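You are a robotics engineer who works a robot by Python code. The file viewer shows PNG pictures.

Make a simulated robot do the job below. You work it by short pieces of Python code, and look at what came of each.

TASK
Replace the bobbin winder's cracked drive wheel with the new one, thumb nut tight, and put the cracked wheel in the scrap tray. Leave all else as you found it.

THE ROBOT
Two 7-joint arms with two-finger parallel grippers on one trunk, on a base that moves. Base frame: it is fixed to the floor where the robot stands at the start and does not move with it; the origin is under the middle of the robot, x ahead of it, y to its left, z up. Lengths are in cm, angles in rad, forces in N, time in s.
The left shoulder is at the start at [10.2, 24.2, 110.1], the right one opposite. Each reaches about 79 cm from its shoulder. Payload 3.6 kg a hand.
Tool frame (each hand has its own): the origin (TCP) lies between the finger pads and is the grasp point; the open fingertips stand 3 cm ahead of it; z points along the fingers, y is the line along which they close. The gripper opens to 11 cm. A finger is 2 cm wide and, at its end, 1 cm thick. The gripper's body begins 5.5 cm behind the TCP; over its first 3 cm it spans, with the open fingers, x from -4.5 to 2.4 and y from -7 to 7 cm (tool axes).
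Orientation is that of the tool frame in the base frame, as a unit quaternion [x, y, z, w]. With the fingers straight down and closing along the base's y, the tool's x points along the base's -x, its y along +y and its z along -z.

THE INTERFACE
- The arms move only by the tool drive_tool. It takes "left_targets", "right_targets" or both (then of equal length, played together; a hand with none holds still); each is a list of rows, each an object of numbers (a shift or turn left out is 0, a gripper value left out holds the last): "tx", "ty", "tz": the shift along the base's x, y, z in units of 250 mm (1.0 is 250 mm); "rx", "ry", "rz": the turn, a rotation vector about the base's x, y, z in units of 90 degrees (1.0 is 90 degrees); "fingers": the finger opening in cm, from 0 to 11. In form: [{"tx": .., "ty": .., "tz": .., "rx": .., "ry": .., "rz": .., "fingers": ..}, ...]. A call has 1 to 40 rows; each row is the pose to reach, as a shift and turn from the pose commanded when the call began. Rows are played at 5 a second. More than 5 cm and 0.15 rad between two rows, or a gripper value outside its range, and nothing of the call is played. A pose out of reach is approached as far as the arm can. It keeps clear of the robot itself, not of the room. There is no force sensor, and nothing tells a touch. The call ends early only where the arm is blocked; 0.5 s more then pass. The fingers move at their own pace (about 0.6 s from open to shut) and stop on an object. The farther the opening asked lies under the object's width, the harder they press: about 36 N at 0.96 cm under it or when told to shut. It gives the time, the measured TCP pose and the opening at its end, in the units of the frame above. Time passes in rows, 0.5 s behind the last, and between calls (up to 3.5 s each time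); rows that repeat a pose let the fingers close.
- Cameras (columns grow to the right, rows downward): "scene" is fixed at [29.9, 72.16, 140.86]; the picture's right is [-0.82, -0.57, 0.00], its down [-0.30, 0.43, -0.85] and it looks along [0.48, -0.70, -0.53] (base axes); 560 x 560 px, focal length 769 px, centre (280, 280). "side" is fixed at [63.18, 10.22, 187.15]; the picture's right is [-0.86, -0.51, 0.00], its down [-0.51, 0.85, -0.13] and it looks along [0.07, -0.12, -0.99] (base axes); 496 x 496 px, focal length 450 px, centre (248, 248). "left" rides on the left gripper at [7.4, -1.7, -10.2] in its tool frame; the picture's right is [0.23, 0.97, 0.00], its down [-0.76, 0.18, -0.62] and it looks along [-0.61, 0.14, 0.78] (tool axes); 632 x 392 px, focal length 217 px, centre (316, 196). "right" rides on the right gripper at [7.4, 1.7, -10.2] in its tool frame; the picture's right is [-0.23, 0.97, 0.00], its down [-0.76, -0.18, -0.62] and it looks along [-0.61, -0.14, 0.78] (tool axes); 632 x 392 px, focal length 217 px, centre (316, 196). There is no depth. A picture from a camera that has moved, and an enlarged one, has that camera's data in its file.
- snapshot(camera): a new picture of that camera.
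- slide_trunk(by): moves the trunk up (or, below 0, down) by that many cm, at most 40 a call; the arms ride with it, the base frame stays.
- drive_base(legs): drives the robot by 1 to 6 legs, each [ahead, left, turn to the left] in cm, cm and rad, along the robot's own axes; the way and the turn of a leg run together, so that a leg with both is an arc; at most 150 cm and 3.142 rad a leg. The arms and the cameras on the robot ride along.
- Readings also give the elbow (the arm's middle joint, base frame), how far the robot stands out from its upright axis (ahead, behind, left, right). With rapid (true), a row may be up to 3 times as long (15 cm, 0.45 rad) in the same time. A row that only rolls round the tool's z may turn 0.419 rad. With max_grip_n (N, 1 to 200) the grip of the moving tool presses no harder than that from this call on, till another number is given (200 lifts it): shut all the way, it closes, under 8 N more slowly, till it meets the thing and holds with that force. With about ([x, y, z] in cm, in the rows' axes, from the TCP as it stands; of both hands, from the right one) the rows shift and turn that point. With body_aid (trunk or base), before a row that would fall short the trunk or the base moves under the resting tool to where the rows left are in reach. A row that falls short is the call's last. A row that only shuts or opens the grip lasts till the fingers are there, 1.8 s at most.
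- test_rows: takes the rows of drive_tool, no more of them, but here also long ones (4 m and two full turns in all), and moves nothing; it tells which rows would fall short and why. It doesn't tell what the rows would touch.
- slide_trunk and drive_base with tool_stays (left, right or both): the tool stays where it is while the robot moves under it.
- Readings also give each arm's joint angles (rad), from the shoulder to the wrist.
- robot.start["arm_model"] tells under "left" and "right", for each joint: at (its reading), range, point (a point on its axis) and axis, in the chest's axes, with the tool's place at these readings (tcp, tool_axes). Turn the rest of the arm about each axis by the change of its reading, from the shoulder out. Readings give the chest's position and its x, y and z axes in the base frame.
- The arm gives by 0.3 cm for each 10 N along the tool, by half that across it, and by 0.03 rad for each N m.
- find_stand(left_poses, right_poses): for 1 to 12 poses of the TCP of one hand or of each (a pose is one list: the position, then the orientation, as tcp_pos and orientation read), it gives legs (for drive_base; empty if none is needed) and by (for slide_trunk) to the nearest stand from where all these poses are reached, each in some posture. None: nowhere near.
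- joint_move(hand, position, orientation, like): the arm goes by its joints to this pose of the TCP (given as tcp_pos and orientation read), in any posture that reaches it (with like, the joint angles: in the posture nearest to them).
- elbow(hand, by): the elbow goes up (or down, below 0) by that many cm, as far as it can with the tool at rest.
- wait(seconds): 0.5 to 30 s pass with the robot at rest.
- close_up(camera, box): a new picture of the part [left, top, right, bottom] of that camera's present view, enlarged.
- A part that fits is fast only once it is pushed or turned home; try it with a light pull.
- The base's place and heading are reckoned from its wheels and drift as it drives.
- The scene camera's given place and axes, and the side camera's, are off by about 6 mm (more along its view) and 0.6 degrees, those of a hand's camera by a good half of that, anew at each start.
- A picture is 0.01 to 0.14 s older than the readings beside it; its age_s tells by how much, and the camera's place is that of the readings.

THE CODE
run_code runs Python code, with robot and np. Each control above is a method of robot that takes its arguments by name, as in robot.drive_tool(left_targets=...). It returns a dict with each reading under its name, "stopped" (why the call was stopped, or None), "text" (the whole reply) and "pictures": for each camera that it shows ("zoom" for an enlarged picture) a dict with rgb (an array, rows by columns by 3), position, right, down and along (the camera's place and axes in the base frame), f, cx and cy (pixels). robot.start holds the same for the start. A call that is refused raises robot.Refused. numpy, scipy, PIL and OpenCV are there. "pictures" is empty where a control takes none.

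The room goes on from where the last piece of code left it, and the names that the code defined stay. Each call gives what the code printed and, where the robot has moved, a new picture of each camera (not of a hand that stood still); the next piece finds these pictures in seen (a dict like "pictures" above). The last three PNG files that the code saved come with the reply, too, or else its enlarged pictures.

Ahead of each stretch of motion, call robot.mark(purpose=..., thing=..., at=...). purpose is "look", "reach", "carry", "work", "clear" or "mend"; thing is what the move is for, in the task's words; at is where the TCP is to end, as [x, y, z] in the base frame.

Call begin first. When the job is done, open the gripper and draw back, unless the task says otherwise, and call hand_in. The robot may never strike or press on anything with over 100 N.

Request:
begin()

```text
The code runs in /workdir/runs/start0.
t: 0.0
left_tcp_pos: [39.94, 36.52, 104.38]
left_orientation: [0.0, 1.0, 0.0, 0.001]
left_width: 11.0
left_joint angles: [1.881, 1.339, -1.189, 2.108, 2.859, -2.55, 1.848]
left_elbow: [19.8, 53.82, 112.37]
right_tcp_pos: [44.46, -0.33, 103.11]
right_orientation: [0.0, 1.0, 0.001, 0.001]
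right_width: 11.03
right_joint angles: [2.232, 0.237, -1.676, 1.733, -1.73, 1.822, -2.253]
right_elbow: [38.3, -28.45, 122.88]
trunk travel left (down, up): [-21.9, 54.4]
robot x, y, heading: [0.09, 0.2, 0.003]
stands out: [50.3, 27.4, 60.9, 34.1]
chest position: [8.32, 0.05, 110.59]
chest axes: [[0.9731, 0.0, -0.2304], [0.0, 1.0, -0.0002], [0.2304, 0.0002, 0.9731]]
at 0 s; pictures: scene, right, left, side
```

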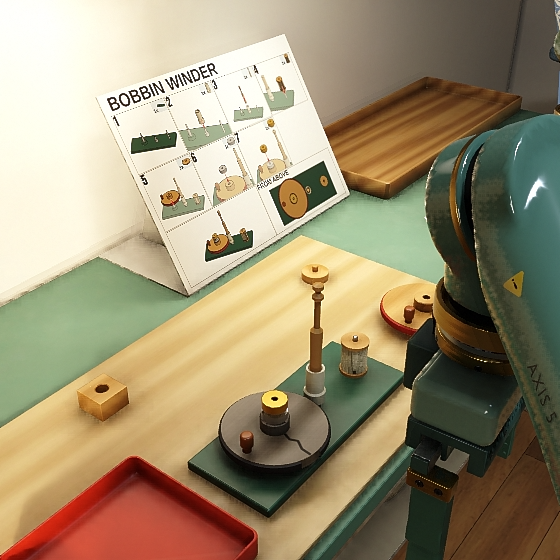

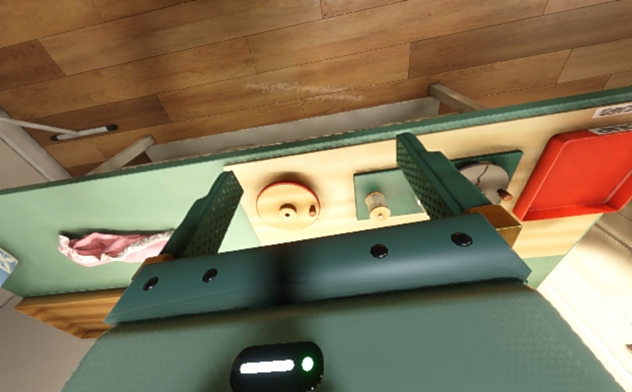

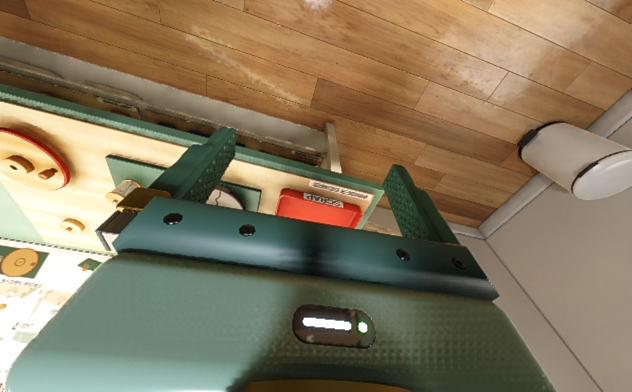

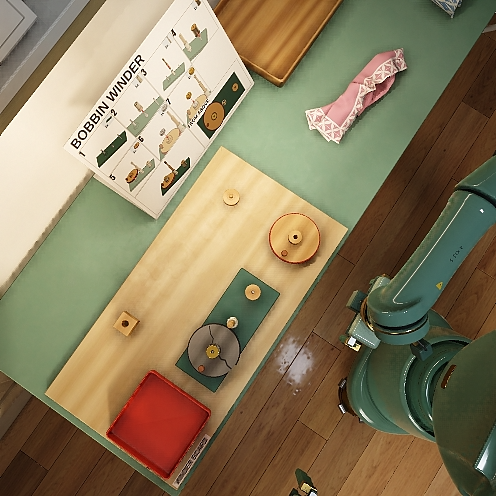

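```python
from PIL import Image
print(robot.start.keys())
def zoom(cam, box, name):
    r = robot.close_up(camera=cam, box=box)
    p = r['pictures']['zoom']
    Image.fromarray(p['rgb']).save(name)
    print(name, p['rgb'].shape, {k:(np.round(v,3) if k!='rgb' else None) for k,v in p.items() if k!='rgb'})
    return p
z1=zoom('scene',[90,25,350,295],'a.png')
z2=zoom('scene',[180,300,410,530],'b.png')
z3=zoom('side',[60,0,260,220],'c.png')
```

```text
dict_keys(['stopped', 'text', 't', 'left_tcp_pos', 'left_orientation', 'left_width', 'left_joint angles', 'left_elbow', 'right_tcp_pos', 'right_orientation', 'right_width', 'right_joint angles', 'right_elbow', 'trunk travel left (down, up)', 'robot x, y, heading', 'stands out', 'chest position', 'chest axes', 'pictures', 'arm_model'])
a.png (560, 560, 3) {'position': array([ 29.9 ,  72.16, 140.86]), 'right': array([-0.824, -0.567,  0.   ]), 'down': array([-0.298,  0.433, -0.851]), 'along': array([ 0.482, -0.701, -0.526]), 'f': np.float64(1595.6), 'cx': np.float64(404.4), 'cy': np.float64(528.9), 'age_s': np.float64(0.042)}
b.png (560, 560, 3) {'position': array([ 29.9 ,  72.16, 140.86]), 'right': array([-0.824, -0.567,  0.   ]), 'down': array([-0.298,  0.433, -0.851]), 'along': array([ 0.482, -0.701, -0.526]), 'f': np.float64(1873.1), 'cx': np.float64(243.5), 'cy': np.float64(-48.7), 'age_s': np.float64(0.042)}
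c.png (496, 496, 3) {'position': array([ 63.18,  10.22, 187.15]), 'right': array([-0.859, -0.511,  0.   ]), 'down': array([-0.507,  0.852, -0.134]), 'along': array([ 0.068, -0.115, -0.991]), 'f': np.float64(1014.4), 'cx': np.float64(446.4), 'cy': np.float64(559.1), 'age_s': np.float64(0.027)}
at 0 s; pictures: a.png, b.png, c.png
```

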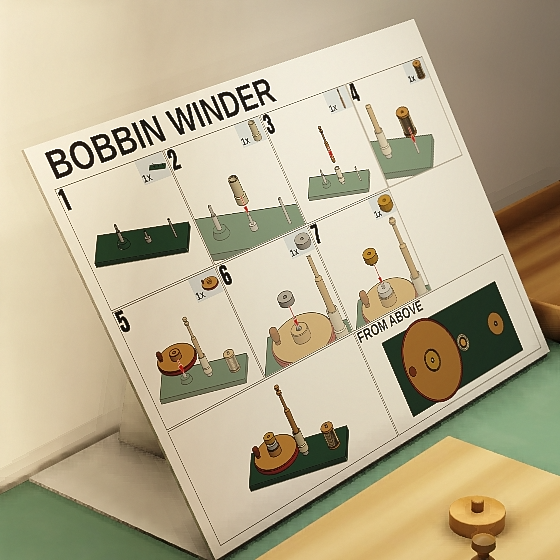

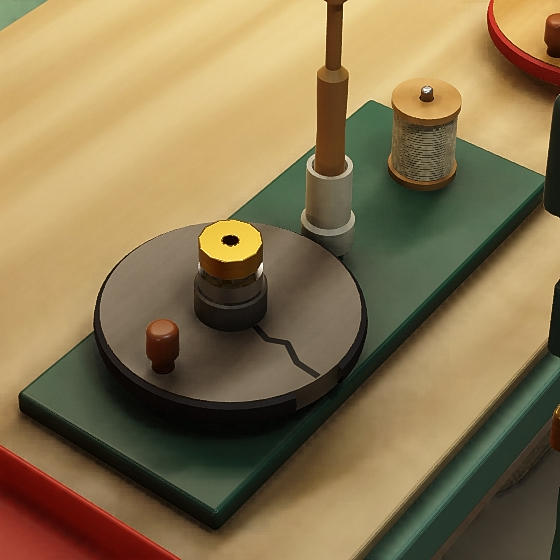

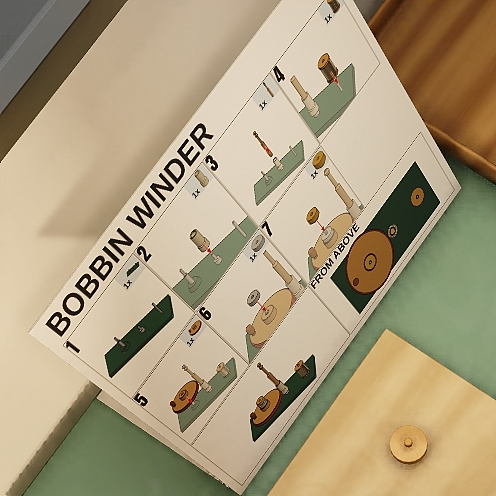

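```python
z=zoom('scene',[135,150,225,240],'a.png')
z=zoom('scene',[200,115,295,210],'b.png')
z=zoom('scene',[110,80,210,180],'c.png')
```

```text
a.png (560, 560, 3) {'position': array([ 29.9 ,  72.16, 140.86]), 'right': array([-0.824, -0.567,  0.   ]), 'down': array([-0.298,  0.433, -0.851]), 'along': array([ 0.482, -0.701, -0.526]), 'f': np.float64(4786.7), 'cx': np.float64(902.2), 'cy': np.float64(808.9), 'age_s': np.float64(0.042)}
b.png (560, 560, 3) {'position': array([ 29.9 ,  72.16, 140.86]), 'right': array([-0.824, -0.567,  0.   ]), 'down': array([-0.298,  0.433, -0.851]), 'along': array([ 0.482, -0.701, -0.526]), 'f': np.float64(4534.8), 'cx': np.float64(471.6), 'cy': np.float64(972.6), 'age_s': np.float64(0.042)}
c.png (560, 560, 3) {'position': array([ 29.9 ,  72.16, 140.86]), 'right': array([-0.824, -0.567,  0.   ]), 'down': array([-0.298,  0.433, -0.851]), 'along': array([ 0.482, -0.701, -0.526]), 'f': np.float64(4308.0), 'cx': np.float64(952.0), 'cy': np.float64(1120.0), 'age_s': np.float64(0.042)}
at 0 s; pictures: a.png, b.png, c.png
```

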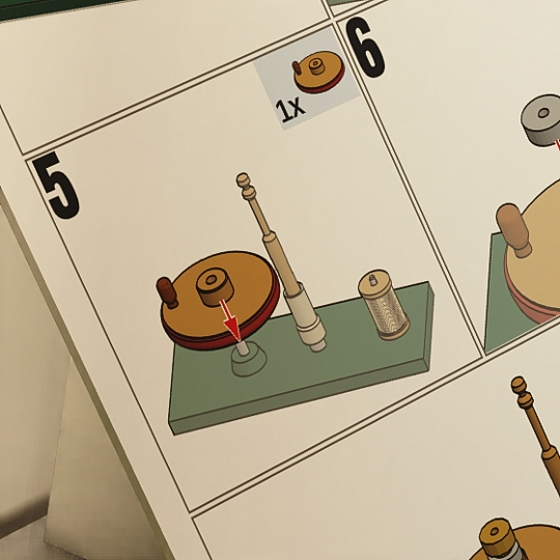

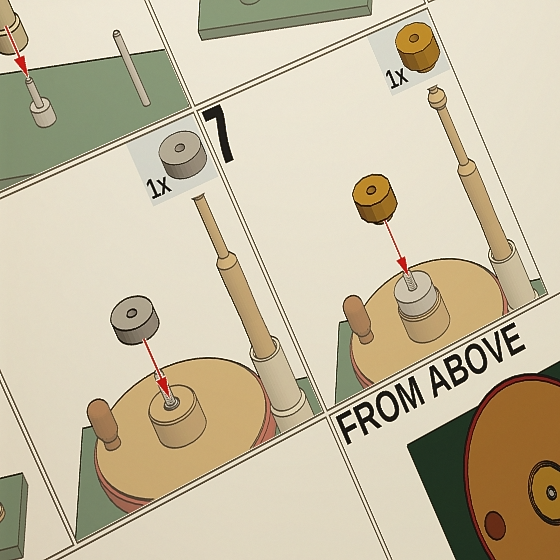

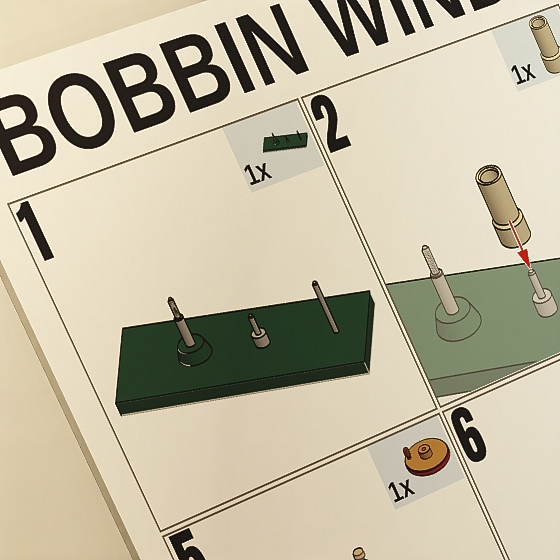

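```python
zs_nut=zoom('scene',[230,370,324,464],'a.png')
zs_new=zoom('scene',[360,260,454,354],'b.png')
zs_blk=zoom('scene',[60,350,154,444],'c.png')
```

```text
a.png (560, 560, 3) {'position': array([ 29.9 ,  72.16, 140.86]), 'right': array([-0.824, -0.567,  0.   ]), 'down': array([-0.298,  0.433, -0.851]), 'along': array([ 0.482, -0.701, -0.526]), 'f': np.float64(4583.0), 'cx': np.float64(297.9), 'cy': np.float64(-536.2), 'age_s': np.float64(0.042)}
b.png (560, 560, 3) {'position': array([ 29.9 ,  72.16, 140.86]), 'right': array([-0.824, -0.567,  0.   ]), 'down': array([-0.298,  0.433, -0.851]), 'along': array([ 0.482, -0.701, -0.526]), 'f': np.float64(4583.0), 'cx': np.float64(-476.6), 'cy': np.float64(119.1), 'age_s': np.float64(0.042)}
c.png (560, 560, 3) {'position': array([ 29.9 ,  72.16, 140.86]), 'right': array([-0.824, -0.567,  0.   ]), 'down': array([-0.298,  0.433, -0.851]), 'along': array([ 0.482, -0.701, -0.526]), 'f': np.float64(4583.0), 'cx': np.float64(1310.6), 'cy': np.float64(-417.0), 'age_s': np.float64(0.042)}
at 0 s; pictures: a.png, b.png, c.png
```

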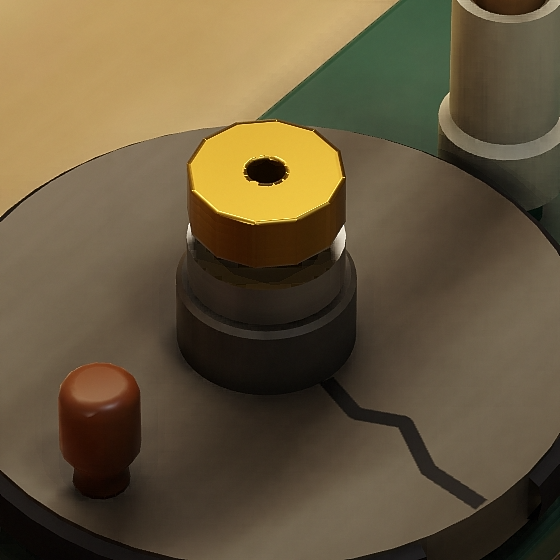

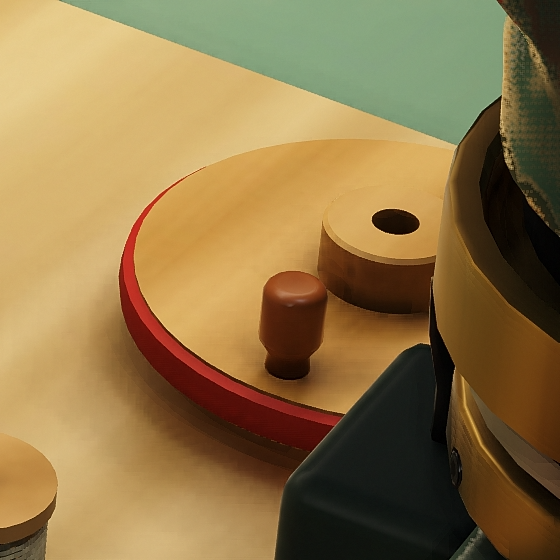

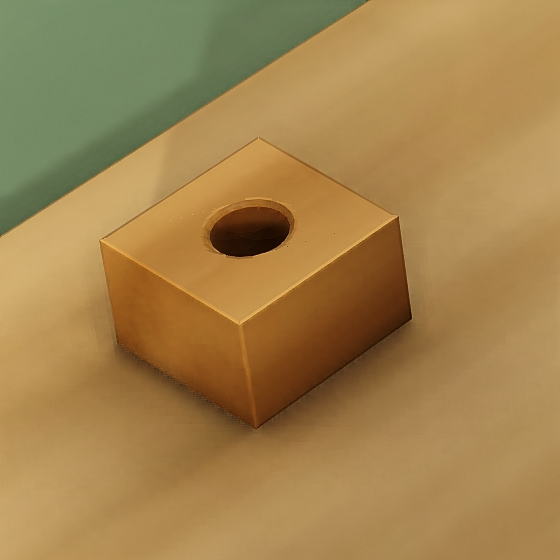

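```python
zd_old=zoom('side',[173,310,256,393],'a.png')
zd_new=zoom('side',[253,197,336,280],'b.png')
zd_all=zoom('side',[90,170,360,440],'c.png')
```

```text
a.png (496, 496, 3) {'position': array([ 63.18,  10.22, 187.15]), 'right': array([-0.859, -0.511,  0.   ]), 'down': array([-0.507,  0.852, -0.134]), 'along': array([ 0.068, -0.115, -0.991]), 'f': np.float64(2688.8), 'cx': np.float64(448.2), 'cy': np.float64(-370.5), 'age_s': np.float64(0.027)}
b.png (496, 496, 3) {'position': array([ 63.18,  10.22, 187.15]), 'right': array([-0.859, -0.511,  0.   ]), 'down': array([-0.507,  0.852, -0.134]), 'along': array([ 0.068, -0.115, -0.991]), 'f': np.float64(2688.8), 'cx': np.float64(-29.9), 'cy': np.float64(304.8), 'age_s': np.float64(0.027)}
c.png (496, 496, 3) {'position': array([ 63.18,  10.22, 187.15]), 'right': array([-0.859, -0.511,  0.   ]), 'down': array([-0.507,  0.852, -0.134]), 'along': array([ 0.068, -0.115, -0.991]), 'f': np.float64(826.5), 'cx': np.float64(290.3), 'cy': np.float64(143.3), 'age_s': np.float64(0.027)}
at 0 s; pictures: a.png, b.png, c.png
```

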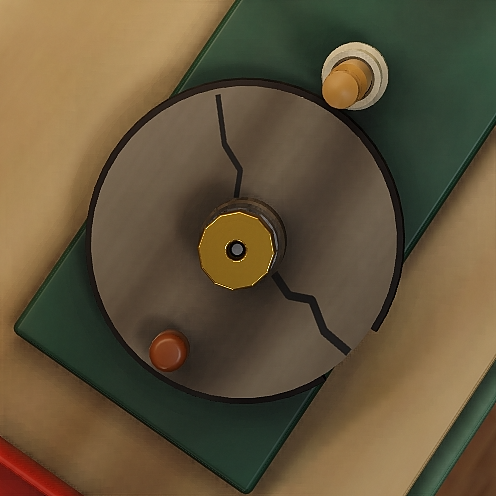

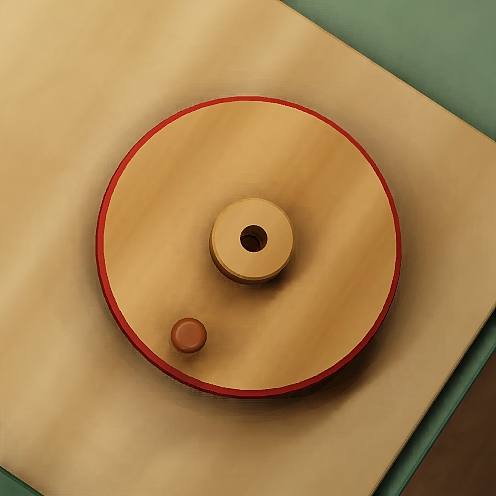

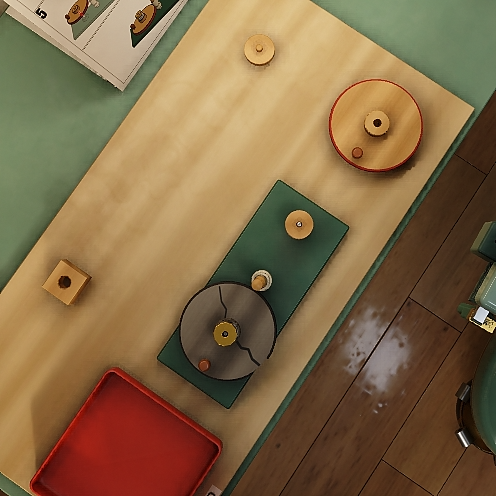

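```python
def ray(p,u,v):
    d=np.array(p['along'])+np.array(p['right'])*(u-p['cx'])/p['f']+np.array(p['down'])*(v-p['cy'])/p['f']
    return np.array(p['position'],float), d/np.linalg.norm(d)
def tri(*obs):
    A=np.zeros((3,3));b=np.zeros(3);R=[]
    for p,u,v in obs:
        o,d=ray(p,u,v);M=np.eye(3)-np.outer(d,d);A+=M;b+=M@o;R.append((o,M))
    X=np.linalg.solve(A,b)
    return X,[round(float(np.linalg.norm(M@(X-o))),3) for o,M in R]
def onz(p,u,v,z):
    o,d=ray(p,u,v);return o+d*(z-o[2])/d[2]
def proj(p,X):
    d=np.array(X)-np.array(p['position']);z=d@np.array(p['along'])
    return np.array([p['cx']+p['f']*(d@np.array(p['right']))/z,p['cy']+p['f']*(d@np.array(p['down']))/z])
np.set_printoptions(precision=3,suppress=True)
S=robot.start['pictures']['scene'];D=robot.start['pictures']['side']
print('nut top',tri((zs_nut,266,171),(zd_old,235.5,250)))
print('old knob top',tri((zs_nut,100,385),(zd_old,168,351)))
print('new hub top',tri((zs_new,396,221),(zd_new,253.5,238)))
print('new knob top',tri((zs_new,294,290),(zd_new,188,335)))
print('block top',tri((zs_blk,250,228),(zd_all,65,282)))
print('spool pin top',tri((z2,427,90),(zd_all,299,224)))
print('base corner near-left',tri((z2,217,517),(zd_old,247,491)))
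print('base corner far-left',tri((z2,20,396),(zd_old,15,329)))
print('base corner far-right',tri((z2,372,101),(zd_all,278,181)))
zs_pin=zoom('scene',[270,250,364,344],'a.png')
zd_pin=zoom('side',[190,156,273,239],'b.png')
zs_sp=zoom('scene',[280,320,374,414],'c.png')
print(robot.start['arm_model'])
```

```text
nut top (array([65.075, 21.975, 88.541]), [0.007, 0.007])
old knob top (array([65.349, 26.493, 86.884]), [0.012, 0.012])
new hub top (array([62.285, -9.348, 85.348]), [0.092, 0.092])
new knob top (array([62.565, -4.736, 85.943]), [0.091, 0.091])
block top (array([85.413, 27.281, 83.973]), [0.08, 0.08])
spool pin top (array([64.21 ,  6.528, 87.536]), [0.045, 0.045])
base corner near-left (array([60.159, 30.082, 82.252]), [0.032, 0.032])
base corner far-left (array([70.865, 29.505, 82.353]), [0.008, 0.008])
base corner far-right (array([69.281,  3.017, 82.648]), [0.003, 0.003])
a.png (560, 560, 3) {'position': array([ 29.9 ,  72.16, 140.86]), 'right': array([-0.824, -0.567,  0.   ]), 'down': array([-0.298,  0.433, -0.851]), 'along': array([ 0.482, -0.701, -0.526]), 'f': np.float64(4583.0), 'cx': np.float64(59.6), 'cy': np.float64(178.7), 'age_s': np.float64(0.042)}
b.png (496, 496, 3) {'position': array([ 63.18,  10.22, 187.15]), 'right': array([-0.859, -0.511,  0.   ]), 'down': array([-0.507,  0.852, -0.134]), 'along': array([ 0.068, -0.115, -0.991]), 'f': np.float64(2688.8), 'cx': np.float64(346.6), 'cy': np.float64(549.8), 'age_s': np.float64(0.027)}
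c.png (560, 560, 3) {'position': array([ 29.9 ,  72.16, 140.86]), 'right': array([-0.824, -0.567,  0.   ]), 'down': array([-0.298,  0.433, -0.851]), 'along': array([ 0.482, -0.701, -0.526]), 'f': np.float64(4583.0), 'cx': np.float64(0.0), 'cy': np.float64(-238.3), 'age_s': np.float64(0.042)}
{'left': {'at': [1.88234, 1.33902, -1.18787, 2.10801, 2.8592, -2.54993, 1.8483], 'range': [[-1.15192, 2.96706], [-0.40143, 2.56563], [-2.56563, 2.56563], [0.03491, 2.51327], [-2.86234, 2.86234], [-2.86234, 2.86234], [-3.00197, 3.00197]], 'point': [[1.93, 17.35, 0.02], [1.93, 24.15, 0.02], [3.98, 33.26, 0.68], [10.92, 53.9, 4.07], [17.44, 49.74, 9.87], [27.78, 36.4, 19.81], [29.05, 36.4, 14.45]], 'axis': [[0.0, -1.0, -0.0002], [-0.3071, -0.0002, 0.9517], [-0.2186, -0.9733, -0.0707], [0.6309, -0.0857, -0.7711], [-0.5277, 0.6812, -0.5074], [-0.9259, 0.2365, 0.2947], [-0.2306, -0.0001, 0.9731]], 'slides': [False, False, False, False, False, False, False], 'tcp': [32.16, 36.4, 1.32], 'tool_axes': [[-0.9731, -0.0008, -0.2306], [-0.0008, 1.0, 0.0], [0.2306, 0.0001, -0.9731]]}, 'right': {'at': [2.23315, 0.23649, -1.67499, 1.73259, -1.73014, 1.82177, -2.25357], 'range': [[-1.15192, 2.96706], [-0.40143, 2.56563], [-2.56563, 2.56563], [0.03491, 2.51327], [-2.86234, 2.86234], [-2.86234, 2.86234], [-3.00197, 3.00197]], 'point': [[1.93, -17.39, 0.01], [1.93, -24.19, 0.01], [9.1, -26.38, 5.61], [26.56, -28.68, 18.85], [30.0, -19.76, 20.28], [32.37, -0.33, 19.58], [33.64, -0.33, 14.23]], 'axis': [[0.0, -1.0, -0.0002], [0.6154, 0.0002, -0.7882], [0.7663, -0.2344, 0.5982], [-0.5928, 0.1009, 0.799], [0.121, 0.992, -0.0355], [-0.5387, 0.547, -0.6408], [0.2306, 0.0015, -0.9731]], 'slides': [False, False, False, False, False, False, False], 'tcp': [36.75, -0.31, 1.09], 'tool_axes': [[-0.9731, -0.0001, -0.2306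], [-0.0005, 1.0, 0.0014], [0.2306, 0.0015, -0.9731]]}}
at 0 s; pictures: a.png, b.png, c.png
```

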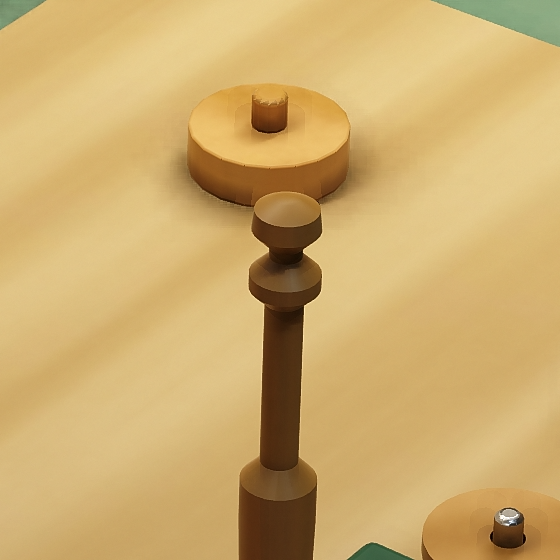

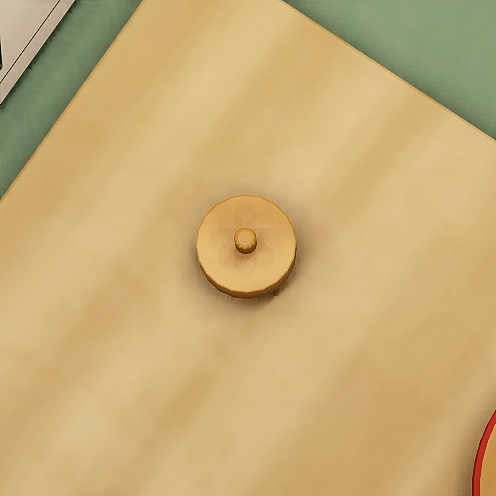

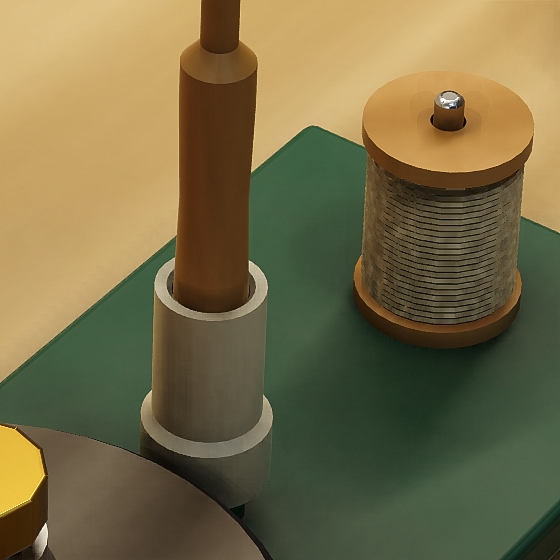

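```python
print('bobbin top',tri((zs_pin,287,206),(zd_old,341,91)))
print('pin top',tri((zs_pin,269,93),(zd_pin,245,238)))
print('pin disc top',tri((zs_pin,269,125),(zd_pin,246,243)))
def zat(p,u,v,xy):
    o,d=ray(p,u,v);t=((np.array(xy)-o[:2])@d[:2])/(d[:2]@d[:2]);return o+t*d
C=np.array([65.075,21.975])
dist=np.linalg.norm(np.array([65.075,21.975,88])-np.array(zs_nut['position']))
depth=(np.array([65.075,21.975,88])-np.array(zs_nut['position']))@np.array(zs_nut['along'])
print('cm/px',depth/zs_nut['f'])
s=depth/zs_nut['f']
print('nut dia',(346-188)*s,'washer',(346-187)*s,'hub',(357-176)*s,'knob',(141-59)*s,'nut hole',44*s)
o=np.array(zs_nut['position']);h=(o[:2]-C);h/=np.linalg.norm(h)
for nm,v,r in [('nut top front',223,1.4),('nut bottom front',267,1.4),('washer top front',287,1.42),('washer bottom',325,1.42),('hub top',338,1.62),('hub bottom',393,1.65)]:
    print(nm,zat(zs_nut,266,v,C+h*r))
print('wheel dia', (404-87)*(187.15-84.5)/2688.8, (403-96)*(187.15-83.5)/2688.8)
print('board corners',tri((S,300,236),(D,221,146)))
zs_tray=zoom('scene',[0,380,280,560],'a.png')
zd_tray=zoom('side',[95,355,230,490],'b.png')
zs_w=zoom('scene',[210,375,340,505],'c.png')
```

```text
bobbin top (array([64.594, 14.712, 98.9  ]), [0.043, 0.043])
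pin top (array([ 80.251, -10.36 ,  83.66 ]), [0.145, 0.145])
pin disc top (array([ 80.258, -10.396,  82.727]), [0.136, 0.136])
cm/px 0.017437817695832424
nut dia 2.755175195941523 washer 2.7726130136373555 hub 3.156245002945669 knob 1.4299010510582588 nut hole 0.7672639786166267
nut top front [64.281 23.128 88.58 ]
nut bottom front [64.283 23.13  87.587]
washer top front [64.273 23.147 87.15 ]
washer bottom [64.276 23.149 86.277]
hub top [64.162 23.313 86.159]
hub bottom [64.149 23.341 84.905]
wheel dia 12.1020715560845 11.83448006545671
board corners (array([ 89.238, -20.235,  81.389]), [0.222, 0.222])
a.png (560, 560, 3) {'position': array([ 29.9 ,  72.16, 140.86]), 'right': array([-0.824, -0.567,  0.   ]), 'down': array([-0.298,  0.433, -0.851]), 'along': array([ 0.482, -0.701, -0.526]), 'f': np.float64(1538.6), 'cx': np.float64(560.0), 'cy': np.float64(0.0), 'age_s': np.float64(0.042)}
b.png (496, 496, 3) {'position': array([ 63.18,  10.22, 187.15]), 'right': array([-0.859, -0.511,  0.   ]), 'down': array([-0.507,  0.852, -0.134]), 'along': array([ 0.068, -0.115, -0.991]), 'f': np.float64(1653.1), 'cx': np.float64(562.1), 'cy': np.float64(-393.1), 'age_s': np.float64(0.027)}
c.png (560, 560, 3) {'position': array([ 29.9 ,  72.16, 140.86]), 'right': array([-0.824, -0.567,  0.   ]), 'down': array([-0.298,  0.433, -0.851]), 'along': array([ 0.482, -0.701, -0.526]), 'f': np.float64(3313.9), 'cx': np.float64(301.5), 'cy': np.float64(-409.2), 'age_s': np.float64(0.042)}
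at 0 s; pictures: a.png, b.png, c.png
```

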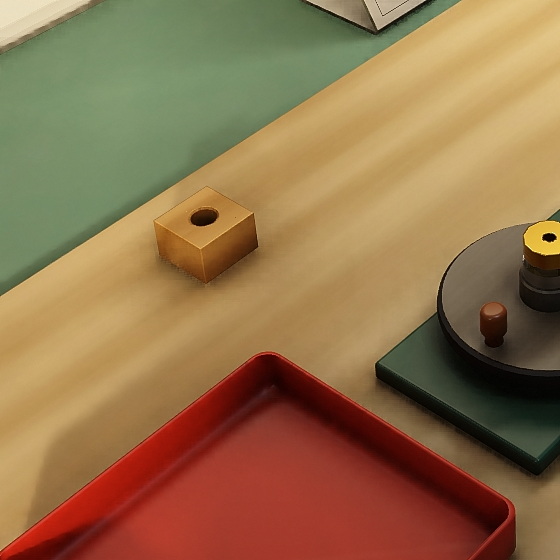

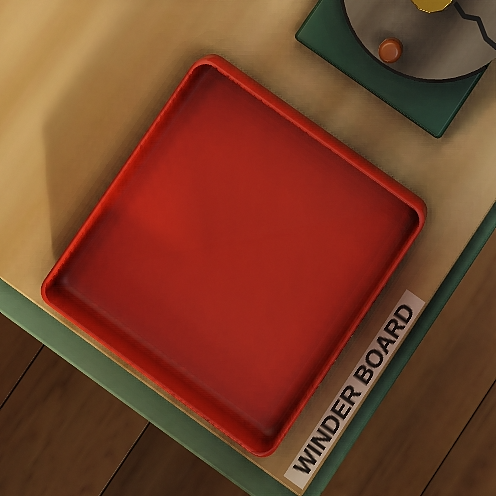

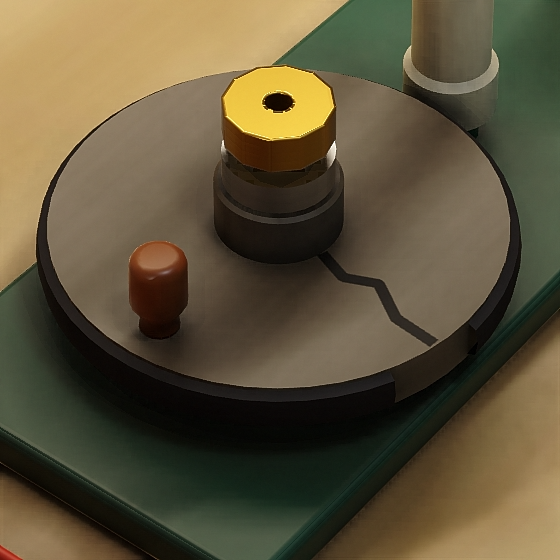

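```python
g1=zoom('scene',[360,290,560,560],'a.png')
g2=zoom('side',[310,260,450,400],'b.png')
g3=zoom('left',[80,100,520,392],'c.png')
for k in ['left','right','scene','side']:
    p=robot.start['pictures'][k];print(k,{a:p[a] for a in p if a!='rgb'})
```

```text
a.png (560, 560, 3) {'position': array([ 29.9 ,  72.16, 140.86]), 'right': array([-0.824, -0.567,  0.   ]), 'down': array([-0.298,  0.433, -0.851]), 'along': array([ 0.482, -0.701, -0.526]), 'f': np.float64(1595.6), 'cx': np.float64(-20.7), 'cy': np.float64(-20.7), 'age_s': np.float64(0.042)}
b.png (496, 496, 3) {'position': array([ 63.18,  10.22, 187.15]), 'right': array([-0.859, -0.511,  0.   ]), 'down': array([-0.507,  0.852, -0.134]), 'along': array([ 0.068, -0.115, -0.991]), 'f': np.float64(1594.1), 'cx': np.float64(-219.7), 'cy': np.float64(-42.5), 'age_s': np.float64(0.027)}
c.png (392, 632, 3) {'position': array([ 32.65,  34.75, 114.48]), 'right': array([-0.227,  0.974, -0.001]), 'down': array([0.762, 0.179, 0.623]), 'along': array([ 0.607,  0.141, -0.782]), 'f': np.float64(290.7), 'cx': np.float64(337.5), 'cy': np.float64(128.9), 'age_s': np.float64(0.022)}
left {'position': array([ 32.65,  34.75, 114.48]), 'right': array([-0.227,  0.974, -0.001]), 'down': array([0.762, 0.179, 0.623]), 'along': array([ 0.607,  0.141, -0.782]), 'f': 216.6, 'cx': 316.0, 'cy': 196.0, 'age_s': 0.022}
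right {'position': array([ 36.96,   1.47, 113.41]), 'right': array([ 0.227,  0.974, -0.   ]), 'down': array([ 0.762, -0.177,  0.623]), 'along': array([ 0.607, -0.141, -0.782]), 'f': 216.6, 'cx': 316.0, 'cy': 196.0, 'age_s': 0.049}
scene {'position': array([ 29.9 ,  72.16, 140.86]), 'right': array([-0.824, -0.567,  0.   ]), 'down': array([-0.298,  0.433, -0.851]), 'along': array([ 0.482, -0.701, -0.526]), 'f': 769.3, 'cx': 280.0, 'cy': 280.0, 'age_s': 0.042}
side {'position': array([ 63.18,  10.22, 187.15]), 'right': array([-0.859, -0.511,  0.   ]), 'down': array([-0.507,  0.852, -0.134]), 'along': array([ 0.069, -0.115, -0.991]), 'f': 449.9, 'cx': 248.0, 'cy': 248.0, 'age_s': 0.027}
at 0 s; pictures: a.png, b.png, c.png
```

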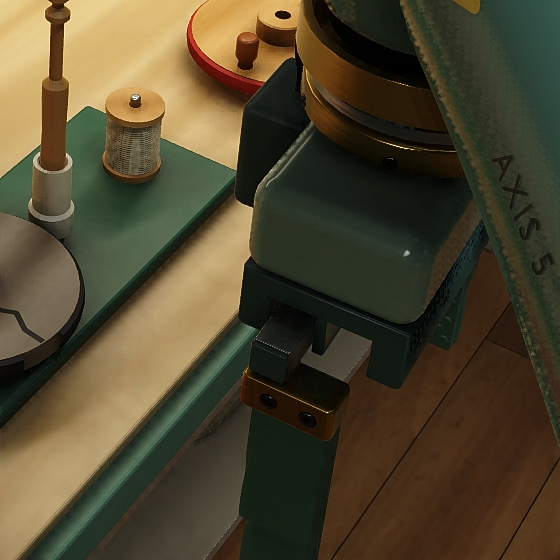

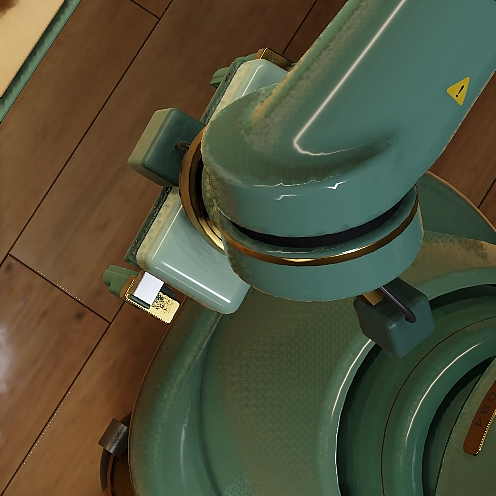

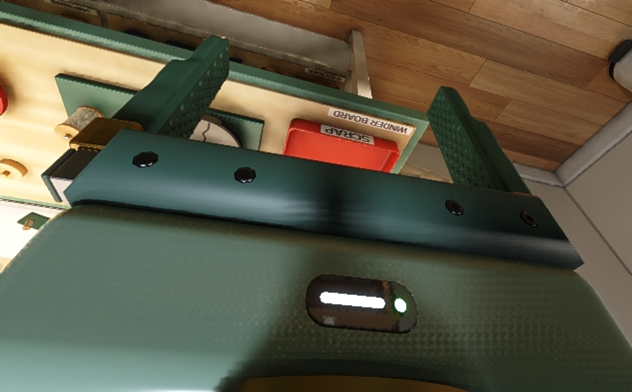

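```python
from scipy.spatial.transform import Rotation as Rot
st=robot.start
def toolframe(r,h): return np.array(r[h+'_tcp_pos']),Rot.from_quat(r[h+'_orientation']).as_matrix()
P,R=toolframe(st,'left')
def ontoolplane(p,u,v,P,R,ax,val):
    o,d=ray(p,u,v);o=R.T@(o-P);d=R.T@d;return o+d*(val-o[ax])/d[ax]
for nm,u,v in [('rail bl',123,129),('rail br',544,196),('rail tl',72,207),('rail tr',583,265)]:
    print(nm,ontoolplane(g3,u,v,P,R,0,2.4),ontoolplane(g3,u,v,P,R,2,-5.5))
for nm,u,v in [('tipL',226,39),('tipL2',229,62),('tipR',438,86),('tipR2',429,110),('tipLout',210,36),('tipRout',455,88)]:
    print(nm,ontoolplane(g3,u,v,P,R,1,5.5*(1 if 'R' in nm else -1)),ontoolplane(g3,u,v,P,R,2,3))
a=zoom('left',[150,110,270,220],'a.png')
b=zoom('left',[360,150,480,260],'b.png')
c=zoom('scene',[225,130,300,205],'c.png')
```

```text
rail bl [ 2.4   -5.409 -5.186] [ 2.71  -5.177 -5.5  ]
rail br [ 2.4    5.094 -5.08 ] [ 2.806  4.521 -5.5  ]
rail tl [ 2.4   -5.123 -7.169] [-0.359 -7.022 -5.5  ]
rail tr [ 2.4    4.847 -6.995] [ 0.066  8.018 -5.5  ]
tipL [ 1.361 -5.5    2.508] [ 1.131 -5.645  3.   ]
tipL2 [-0.   -5.5   2.97] [-0.017 -5.508  3.   ]
tipR [0.594 5.5   4.003] [1.068 4.984 3.   ]
tipR2 [-0.811  5.5    3.645] [-0.433  5.159  3.   ]
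tipLout [ 2.264 -5.5    0.54 ] [ 1.108 -6.361  3.   ]
tipRout [1.472 5.5   2.329] [1.159 5.892 3.   ]
a.png (392, 632, 3) {'position': array([ 32.65,  34.75, 114.48]), 'right': array([-0.227,  0.974, -0.001]), 'down': array([0.762, 0.179, 0.623]), 'along': array([ 0.607,  0.141, -0.782]), 'f': np.float64(771.7), 'cx': np.float64(693.7), 'cy': np.float64(306.5), 'age_s': np.float64(0.022)}
b.png (392, 632, 3) {'position': array([ 32.65,  34.75, 114.48]), 'right': array([-0.227,  0.974, -0.001]), 'down': array([0.762, 0.179, 0.623]), 'along': array([ 0.607,  0.141, -0.782]), 'f': np.float64(771.7), 'cx': np.float64(-54.6), 'cy': np.float64(163.9), 'age_s': np.float64(0.022)}
c.png (560, 560, 3) {'position': array([ 29.9 ,  72.16, 140.86]), 'right': array([-0.824, -0.567,  0.   ]), 'down': array([-0.298,  0.433, -0.851]), 'along': array([ 0.482, -0.701, -0.526]), 'f': np.float64(5744.1), 'cx': np.float64(410.7), 'cy': np.float64(1120.0), 'age_s': np.float64(0.042)}
at 0 s; pictures: a.png, b.png, c.png
```

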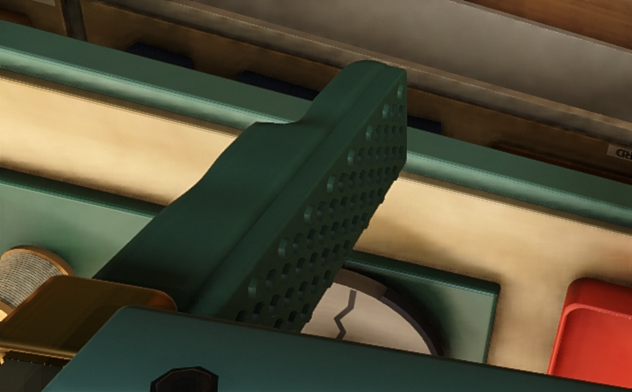

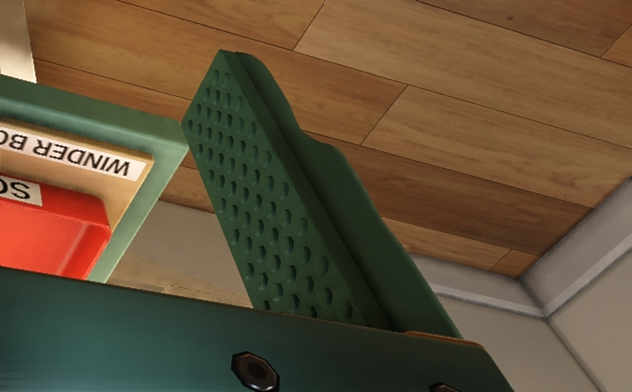

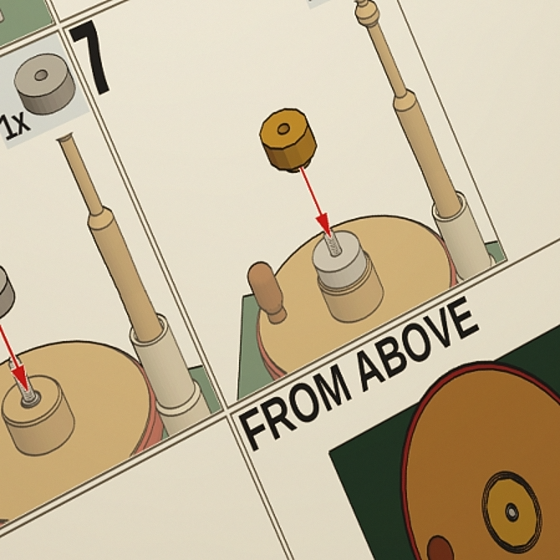

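```python
def Rz(a): return Rot.from_euler('z',a,degrees=True)
R0=Rot.from_quat([0,1,0,0])
def q(psi): return list((Rz(psi)*R0).as_quat())
for nm,u,v in [('c1',210,54),('c2',428,207),('c3',268,457),('c4',40,297)]:
    print(nm,onz(zd_tray,u,v,83.7))
print(tri((zs_tray,265,352),(zd_tray,210,55)),tri((zs_tray,515,508),(zd_tray,426,209)))
print('table edge',onz(D,347,229,81.3),onz(D,180,490,81.3))
poses=[[65.1,22,90.7]+q(-240),[65.1,22,90.7]+q(-90),[65.1,22,90.7]+q(30),[65.1,22,88]+q(-90),[62.3,-9.3,87]+q(-90),[62.3,-9.3,104]+q(-90),[66,41,86]+q(-90),[76,22,84.5]+q(-90)]
r=robot.find_stand(left_poses=poses);print(r['text'])
AM=robot.start['arm_model']
def fk(h,qj,chest_p,chest_R):
    m=AM[h];T=np.eye(4);pts=[]
    for i in range(7):
        a=np.array(m['axis'][i]);a/=np.linalg.norm(a);p=np.array(m['point'][i])
        pts.append(T[:3,:3]@p+T[:3,3])
        Rm=Rot.from_rotvec(a*(qj[i]-m['at'][i])).as_matrix();M=np.eye(4);M[:3,:3]=Rm;M[:3,3]=p-Rm@p;T=T@M
    tcp=T[:3,:3]@np.array(m['tcp'])+T[:3,3];Rt=T[:3,:3]@np.array(m['tool_axes']).T
    return chest_p+chest_R@tcp,chest_R@Rt,[chest_p+chest_R@p for p in pts]
cp=np.array(st['chest position']);cR=np.array(st['chest axes']).T
print(fk('left',st['left_joint angles'],cp,cR))
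```

```text
c1 [74.714 32.782 83.7  ]
c2 [58.634 33.648 83.7  ]
c3 [59.362 50.601 83.7  ]
c4 [75.871 49.923 83.7  ]
(array([74.899, 32.987, 83.831]), [0.288, 0.288]) (array([58.72 , 33.819, 83.766]), [0.047, 0.047])
table edge [ 52.522 -18.103  81.3  ] [55.801 52.058 81.3  ]
legs: [[7.5, 0.0, 0.0], [0.0, 0.0, -0.524]]
by: 0.0
(array([ 39.908,  36.455, 104.388]), array([[-1.   , -0.001, -0.002],
       [-0.001,  1.   ,  0.   ],
       [ 0.002,  0.   , -1.   ]]), [array([ 10.203,  17.4  , 110.161]), array([ 10.203,  24.2  , 110.16 ]), array([ 12.35 ,  33.31 , 110.325]), array([ 19.888,  53.95 , 112.008]), array([ 27.58 ,  49.791, 116.131]), array([ 39.949,  36.451, 123.39 ]), array([ 39.938,  36.452, 117.882])])
at 0 s; pictures: scene, side
```

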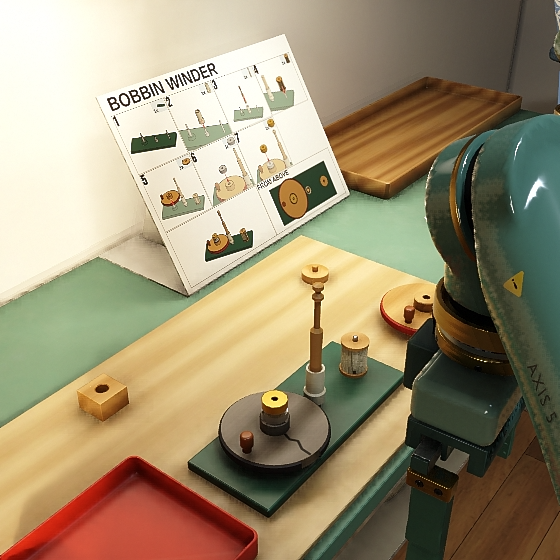

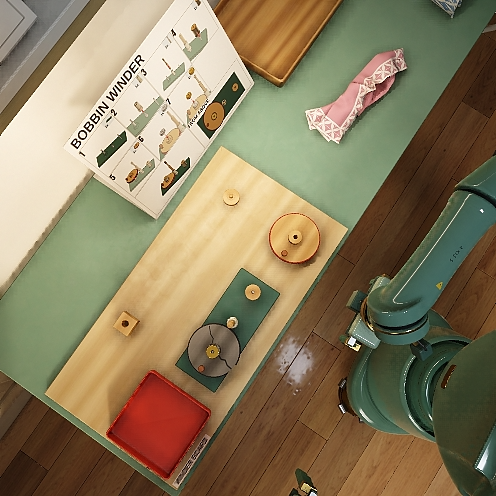

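```python
from scipy.optimize import least_squares
rng_=np.array(AM['left']['range'])
def ik(h,pos,psi,q0,cp,cR,w=0.02):
    Rt=(Rz(psi)*R0).as_matrix();lo,hi=np.array(AM[h]['range']).T
    def f(x):
        p,Rm,_=fk(h,x,cp,cR)
        return np.r_[p-pos,30*Rot.from_matrix(Rm@Rt.T).as_rotvec(),w*(x-q0)]
    s=least_squares(f,np.clip(q0,lo+1e-4,hi-1e-4),bounds=(lo,hi));return s.x,np.linalg.norm(s.fun[:6])
for bx,by,th in [(7.5,0,-0.524),(6,-2,-0.42)]:
    Rb=Rot.from_euler('z',th).as_matrix();cp2=Rb@cp+[bx,by,0];cR2=Rb@cR
    qq=np.array(st['left_joint angles']);p0=fk('left',qq,cp2,cR2)[0];ps0=np.degrees(th)
    print('stand',bx,by,th,'left',p0,'right',fk('right',st['right_joint angles'],cp2,cR2)[0])
    for pos,psi in [([65.1,22,104],-90),([65.1,22,90.7],-90),([65.1,22,90.7],-240),([65.1,22,90.7],30),([76,22,84.5],-90),([67,41.7,86],-90),([62.3,-9.3,104],-90),([62.3,-9.3,87],-90)]:
        for t in np.linspace(0,1,9)[1:]:
            qq,e=ik('left',p0+(np.array(pos)-p0)*t,ps0+(psi-ps0)*t,qq,cp2,cR2)
        p0=np.array(pos);ps0=psi
        print(pos,psi,qq,round(e,3),fk('left',qq,cp2,cR2)[2][3])
```

```text
stand 7.5 0 -0.524 left [ 60.294  11.596 104.388] right [ 45.73  -22.437 103.115]
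[65.1, 22, 104] -90 [ 1.691  1.551 -1.03   1.916  2.786 -2.599  0.412] 0.0 [ 46.85   41.188 111.302]
[65.1, 22, 90.7] -90 [ 1.513  1.643 -1.312  2.009  2.168 -1.861 -0.087] 0.0 [ 44.775  42.591 110.712]
[65.1, 22, 90.7] -240 [ 1.586  1.642 -1.381  2.009  2.168 -1.869 -2.701] 0.0 [ 44.769  42.598 110.559]
[65.1, 22, 90.7] 30 [ 1.452  1.644 -1.254  2.009  2.167 -1.854  2.004] 0.0 [ 44.774  42.589 110.847]
[76, 22, 84.5] -90 [ 1.357  1.337 -1.231  1.472  2.027 -1.766 -0.378] 0.0 [ 51.401  36.912 106.771]
[67, 41.7, 86] -90 [ 1.293  1.855 -1.398  1.565  2.15  -1.491 -0.915] 0.0 [ 39.523  44.973 113.515]
[62.3, -9.3, 104] -90 [ 1.926  0.681 -1.331  1.697  2.614 -2.389  0.904] 0.0 [ 59.46   18.088 114.057]
[62.3, -9.3, 87] -90 [ 1.44   0.695 -1.217  1.778  2.071 -2.157  0.717] 0.0 [ 58.517  19.117 101.966]
stand 6 -2 -0.42 left [ 57.305  15.014 104.388] right [ 46.353 -20.347 103.115]
[65.1, 22, 104] -90 [ 1.556  1.338 -0.857  1.779  2.856 -2.803  0.522] 0.0 [ 46.064  39.305 109.724]
[65.1, 22, 90.7] -90 [ 0.888  1.374 -0.553  1.87   2.193 -2.137 -0.01 ] 0.0 [ 43.564  40.919 105.654]
[65.1, 22, 90.7] -240 [ 0.629  1.131 -0.095  1.87   2.351 -2.641 -2.33 ] 0.0 [43.867 38.383 98.788]
[65.1, 22, 90.7] 30 [ 1.021  1.407 -0.716  1.87   2.184 -2.071  2.051] 0.0 [ 43.545  41.114 106.804]
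[76, 22, 84.5] -90 [ 1.007  0.934 -0.451  1.282  1.844 -2.288 -0.298] 0.0 [49.322 31.813 98.013]
[67, 41.7, 86] -90 [ 0.026  1.264  0.427  1.417  1.978 -2.138 -0.688] 0.0 [ 38.29   43.067 101.535]
[62.3, -9.3, 104] -90 [-1.035  2.566  1.54   1.566  2.549 -2.11   0.575] 0.002 [ 55.324  18.419 118.39 ]
[62.3, -9.3, 87] -90 [-1.152  2.566  1.179  1.664  2.143 -1.503  0.323] 0.369 [ 56.177  18.238 114.214]
at 0 s; pictures: none, as the robot has not moved
```

```python
ref_scene=zoom('scene',[170,250,460,540],'ref_scene.png')
robot.mark(purpose='reach',thing='thumb nut',at=[65.1,22.0,90.7])
r=robot.drive_base(legs=[[7.5,0,-0.47]])
print(r['text'])
```

```text
ref_scene.png (560, 560, 3) {'position': array([ 29.9 ,  72.16, 140.86]), 'right': array([-0.824, -0.567,  0.   ]), 'down': array([-0.298,  0.433, -0.851]), 'along': array([ 0.482, -0.701, -0.526]), 'f': np.float64(1485.5), 'cx': np.float64(212.4), 'cy': np.float64(57.9), 'age_s': np.float64(0.042)}
t: 1.8
left_tcp_pos: [59.48, 12.72, 104.39]
left_orientation: [0.232, 0.973, 0.0, 0.0]
left_width: 11.0
left_joint angles: [1.883, 1.339, -1.189, 2.107, 2.861, -2.552, 1.848]
left_elbow: [49.59, 37.27, 112.04]
right_tcp_pos: [46.89, -22.03, 103.12]
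right_orientation: [0.232, 0.973, 0.001, 0.0]
right_width: 11.03
right_joint angles: [2.232, 0.236, -1.674, 1.731, -1.73, 1.822, -2.253]
right_elbow: [28.67, -44.7, 123.01]
trunk travel left (down, up): [-21.9, 54.4]
robot x, y, heading: [7.21, -1.72, -0.471]
stands out: [50.3, 32.6, 60.9, 34.0]
chest position: [14.83, -5.51, 110.56]
chest axes: [[0.8683, -0.4398, -0.2295], [0.4517, 0.8922, -0.0006], [0.2051, -0.1031, 0.9733]]
at 2 s; pictures: scene, right, left, side, ref_scene.png
```

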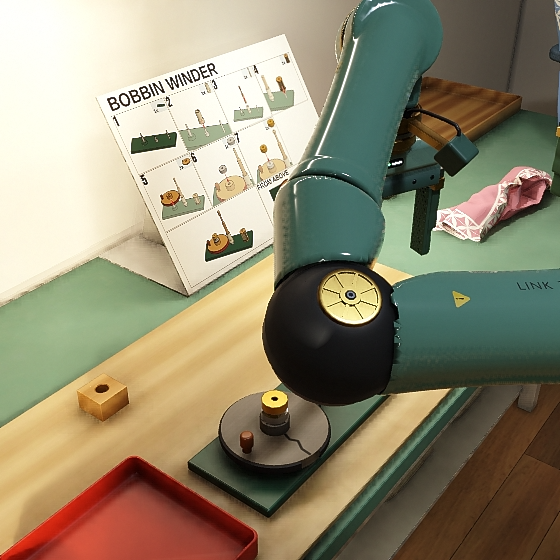

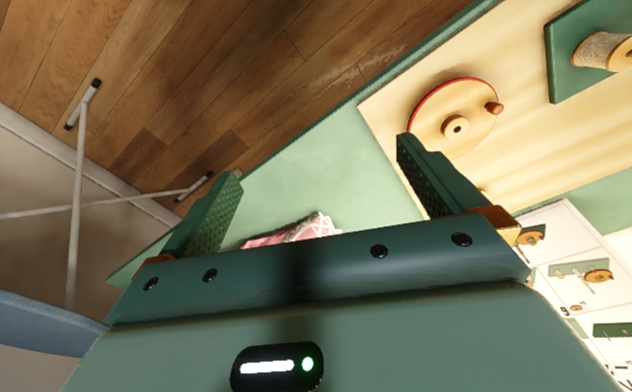

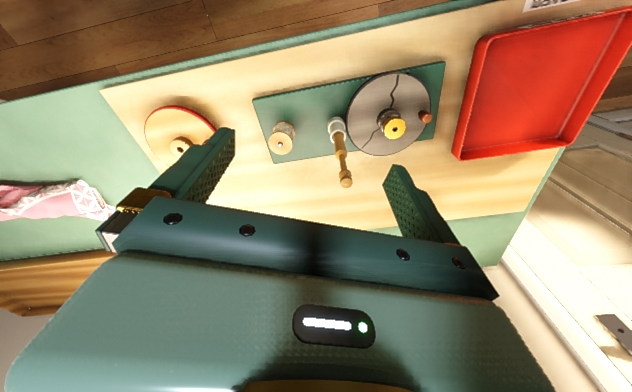

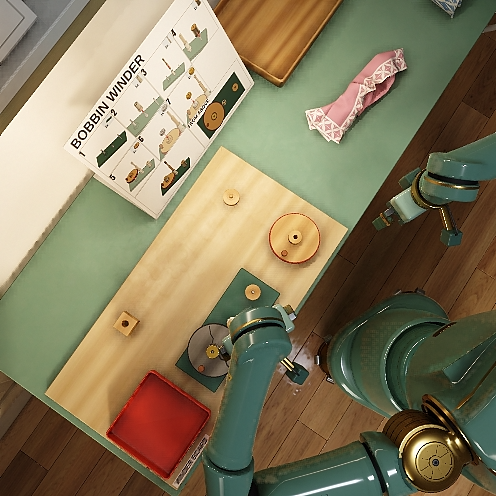

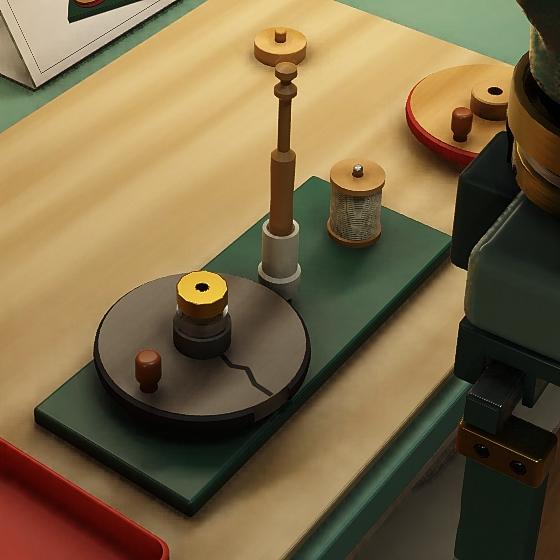

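```python
state={'r':r}
def cur():
    return toolframe(state['r'],'left')
def hz(box,name):
    p=zoom('left',box,name);p['P'],p['R']=cur();return p
v1a=hz([320,45,480,165],'a.png')
v1b=hz([235,85,395,195],'b.png')
v1s=zoom('scene',[370,100,490,270],'c.png')
for X in [[65.075,21.975,88.541],[65.349,26.493,86.884],[64.594,14.712,98.9],[64.21,6.528,87.536],[60.159,30.082,82.252],[70.865,29.505,82.353],[69.281,3.017,82.648]]:
    print(X,proj(v1a,X),proj(v1b,X))
```

```text
a.png (392, 632, 3) {'position': array([ 52.22,  14.64, 114.6 ]), 'right': array([ 0.237,  0.972, -0.   ]), 'down': array([ 0.76 , -0.185,  0.623]), 'along': array([ 0.605, -0.148, -0.782]), 'f': np.float64(707.4), 'cx': np.float64(41.6), 'cy': np.float64(493.3), 'age_s': np.float64(0.035)}
b.png (392, 632, 3) {'position': array([ 52.22,  14.64, 114.6 ]), 'right': array([ 0.237,  0.972, -0.   ]), 'down': array([ 0.76 , -0.185,  0.623]), 'along': array([ 0.605, -0.148, -0.782]), 'f': np.float64(771.7), 'cx': np.float64(319.6), 'cy': np.float64(395.6), 'age_s': np.float64(0.035)}
c.png (560, 560, 3) {'position': array([ 29.9 ,  72.16, 140.86]), 'right': array([-0.824, -0.567,  0.   ]), 'down': array([-0.298,  0.433, -0.851]), 'along': array([ 0.482, -0.701, -0.526]), 'f': np.float64(2534.1), 'cx': np.float64(-214.1), 'cy': np.float64(592.9), 'age_s': np.float64(0.021)}
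[65.075, 21.975, 88.541] [307.46  289.319] [609.626 173.078]
[65.349, 26.493, 86.884] [412.923 253.046] [724.675 133.507]
[64.594, 14.712, 98.9] [149.143 479.633] [436.918 380.691]
[64.21, 6.528, 87.536] [-78.599 344.379] [188.476 233.143]
[60.159, 30.082, 82.252] [470.996  62.187] [788.026 -74.699]
[70.865, 29.505, 82.353] [430.53  314.927] [743.883 201.013]
[69.281, 3.017, 82.648] [-96.751 402.08 ] [168.674 296.088]
at 2 s; pictures: a.png, b.png, c.png
```

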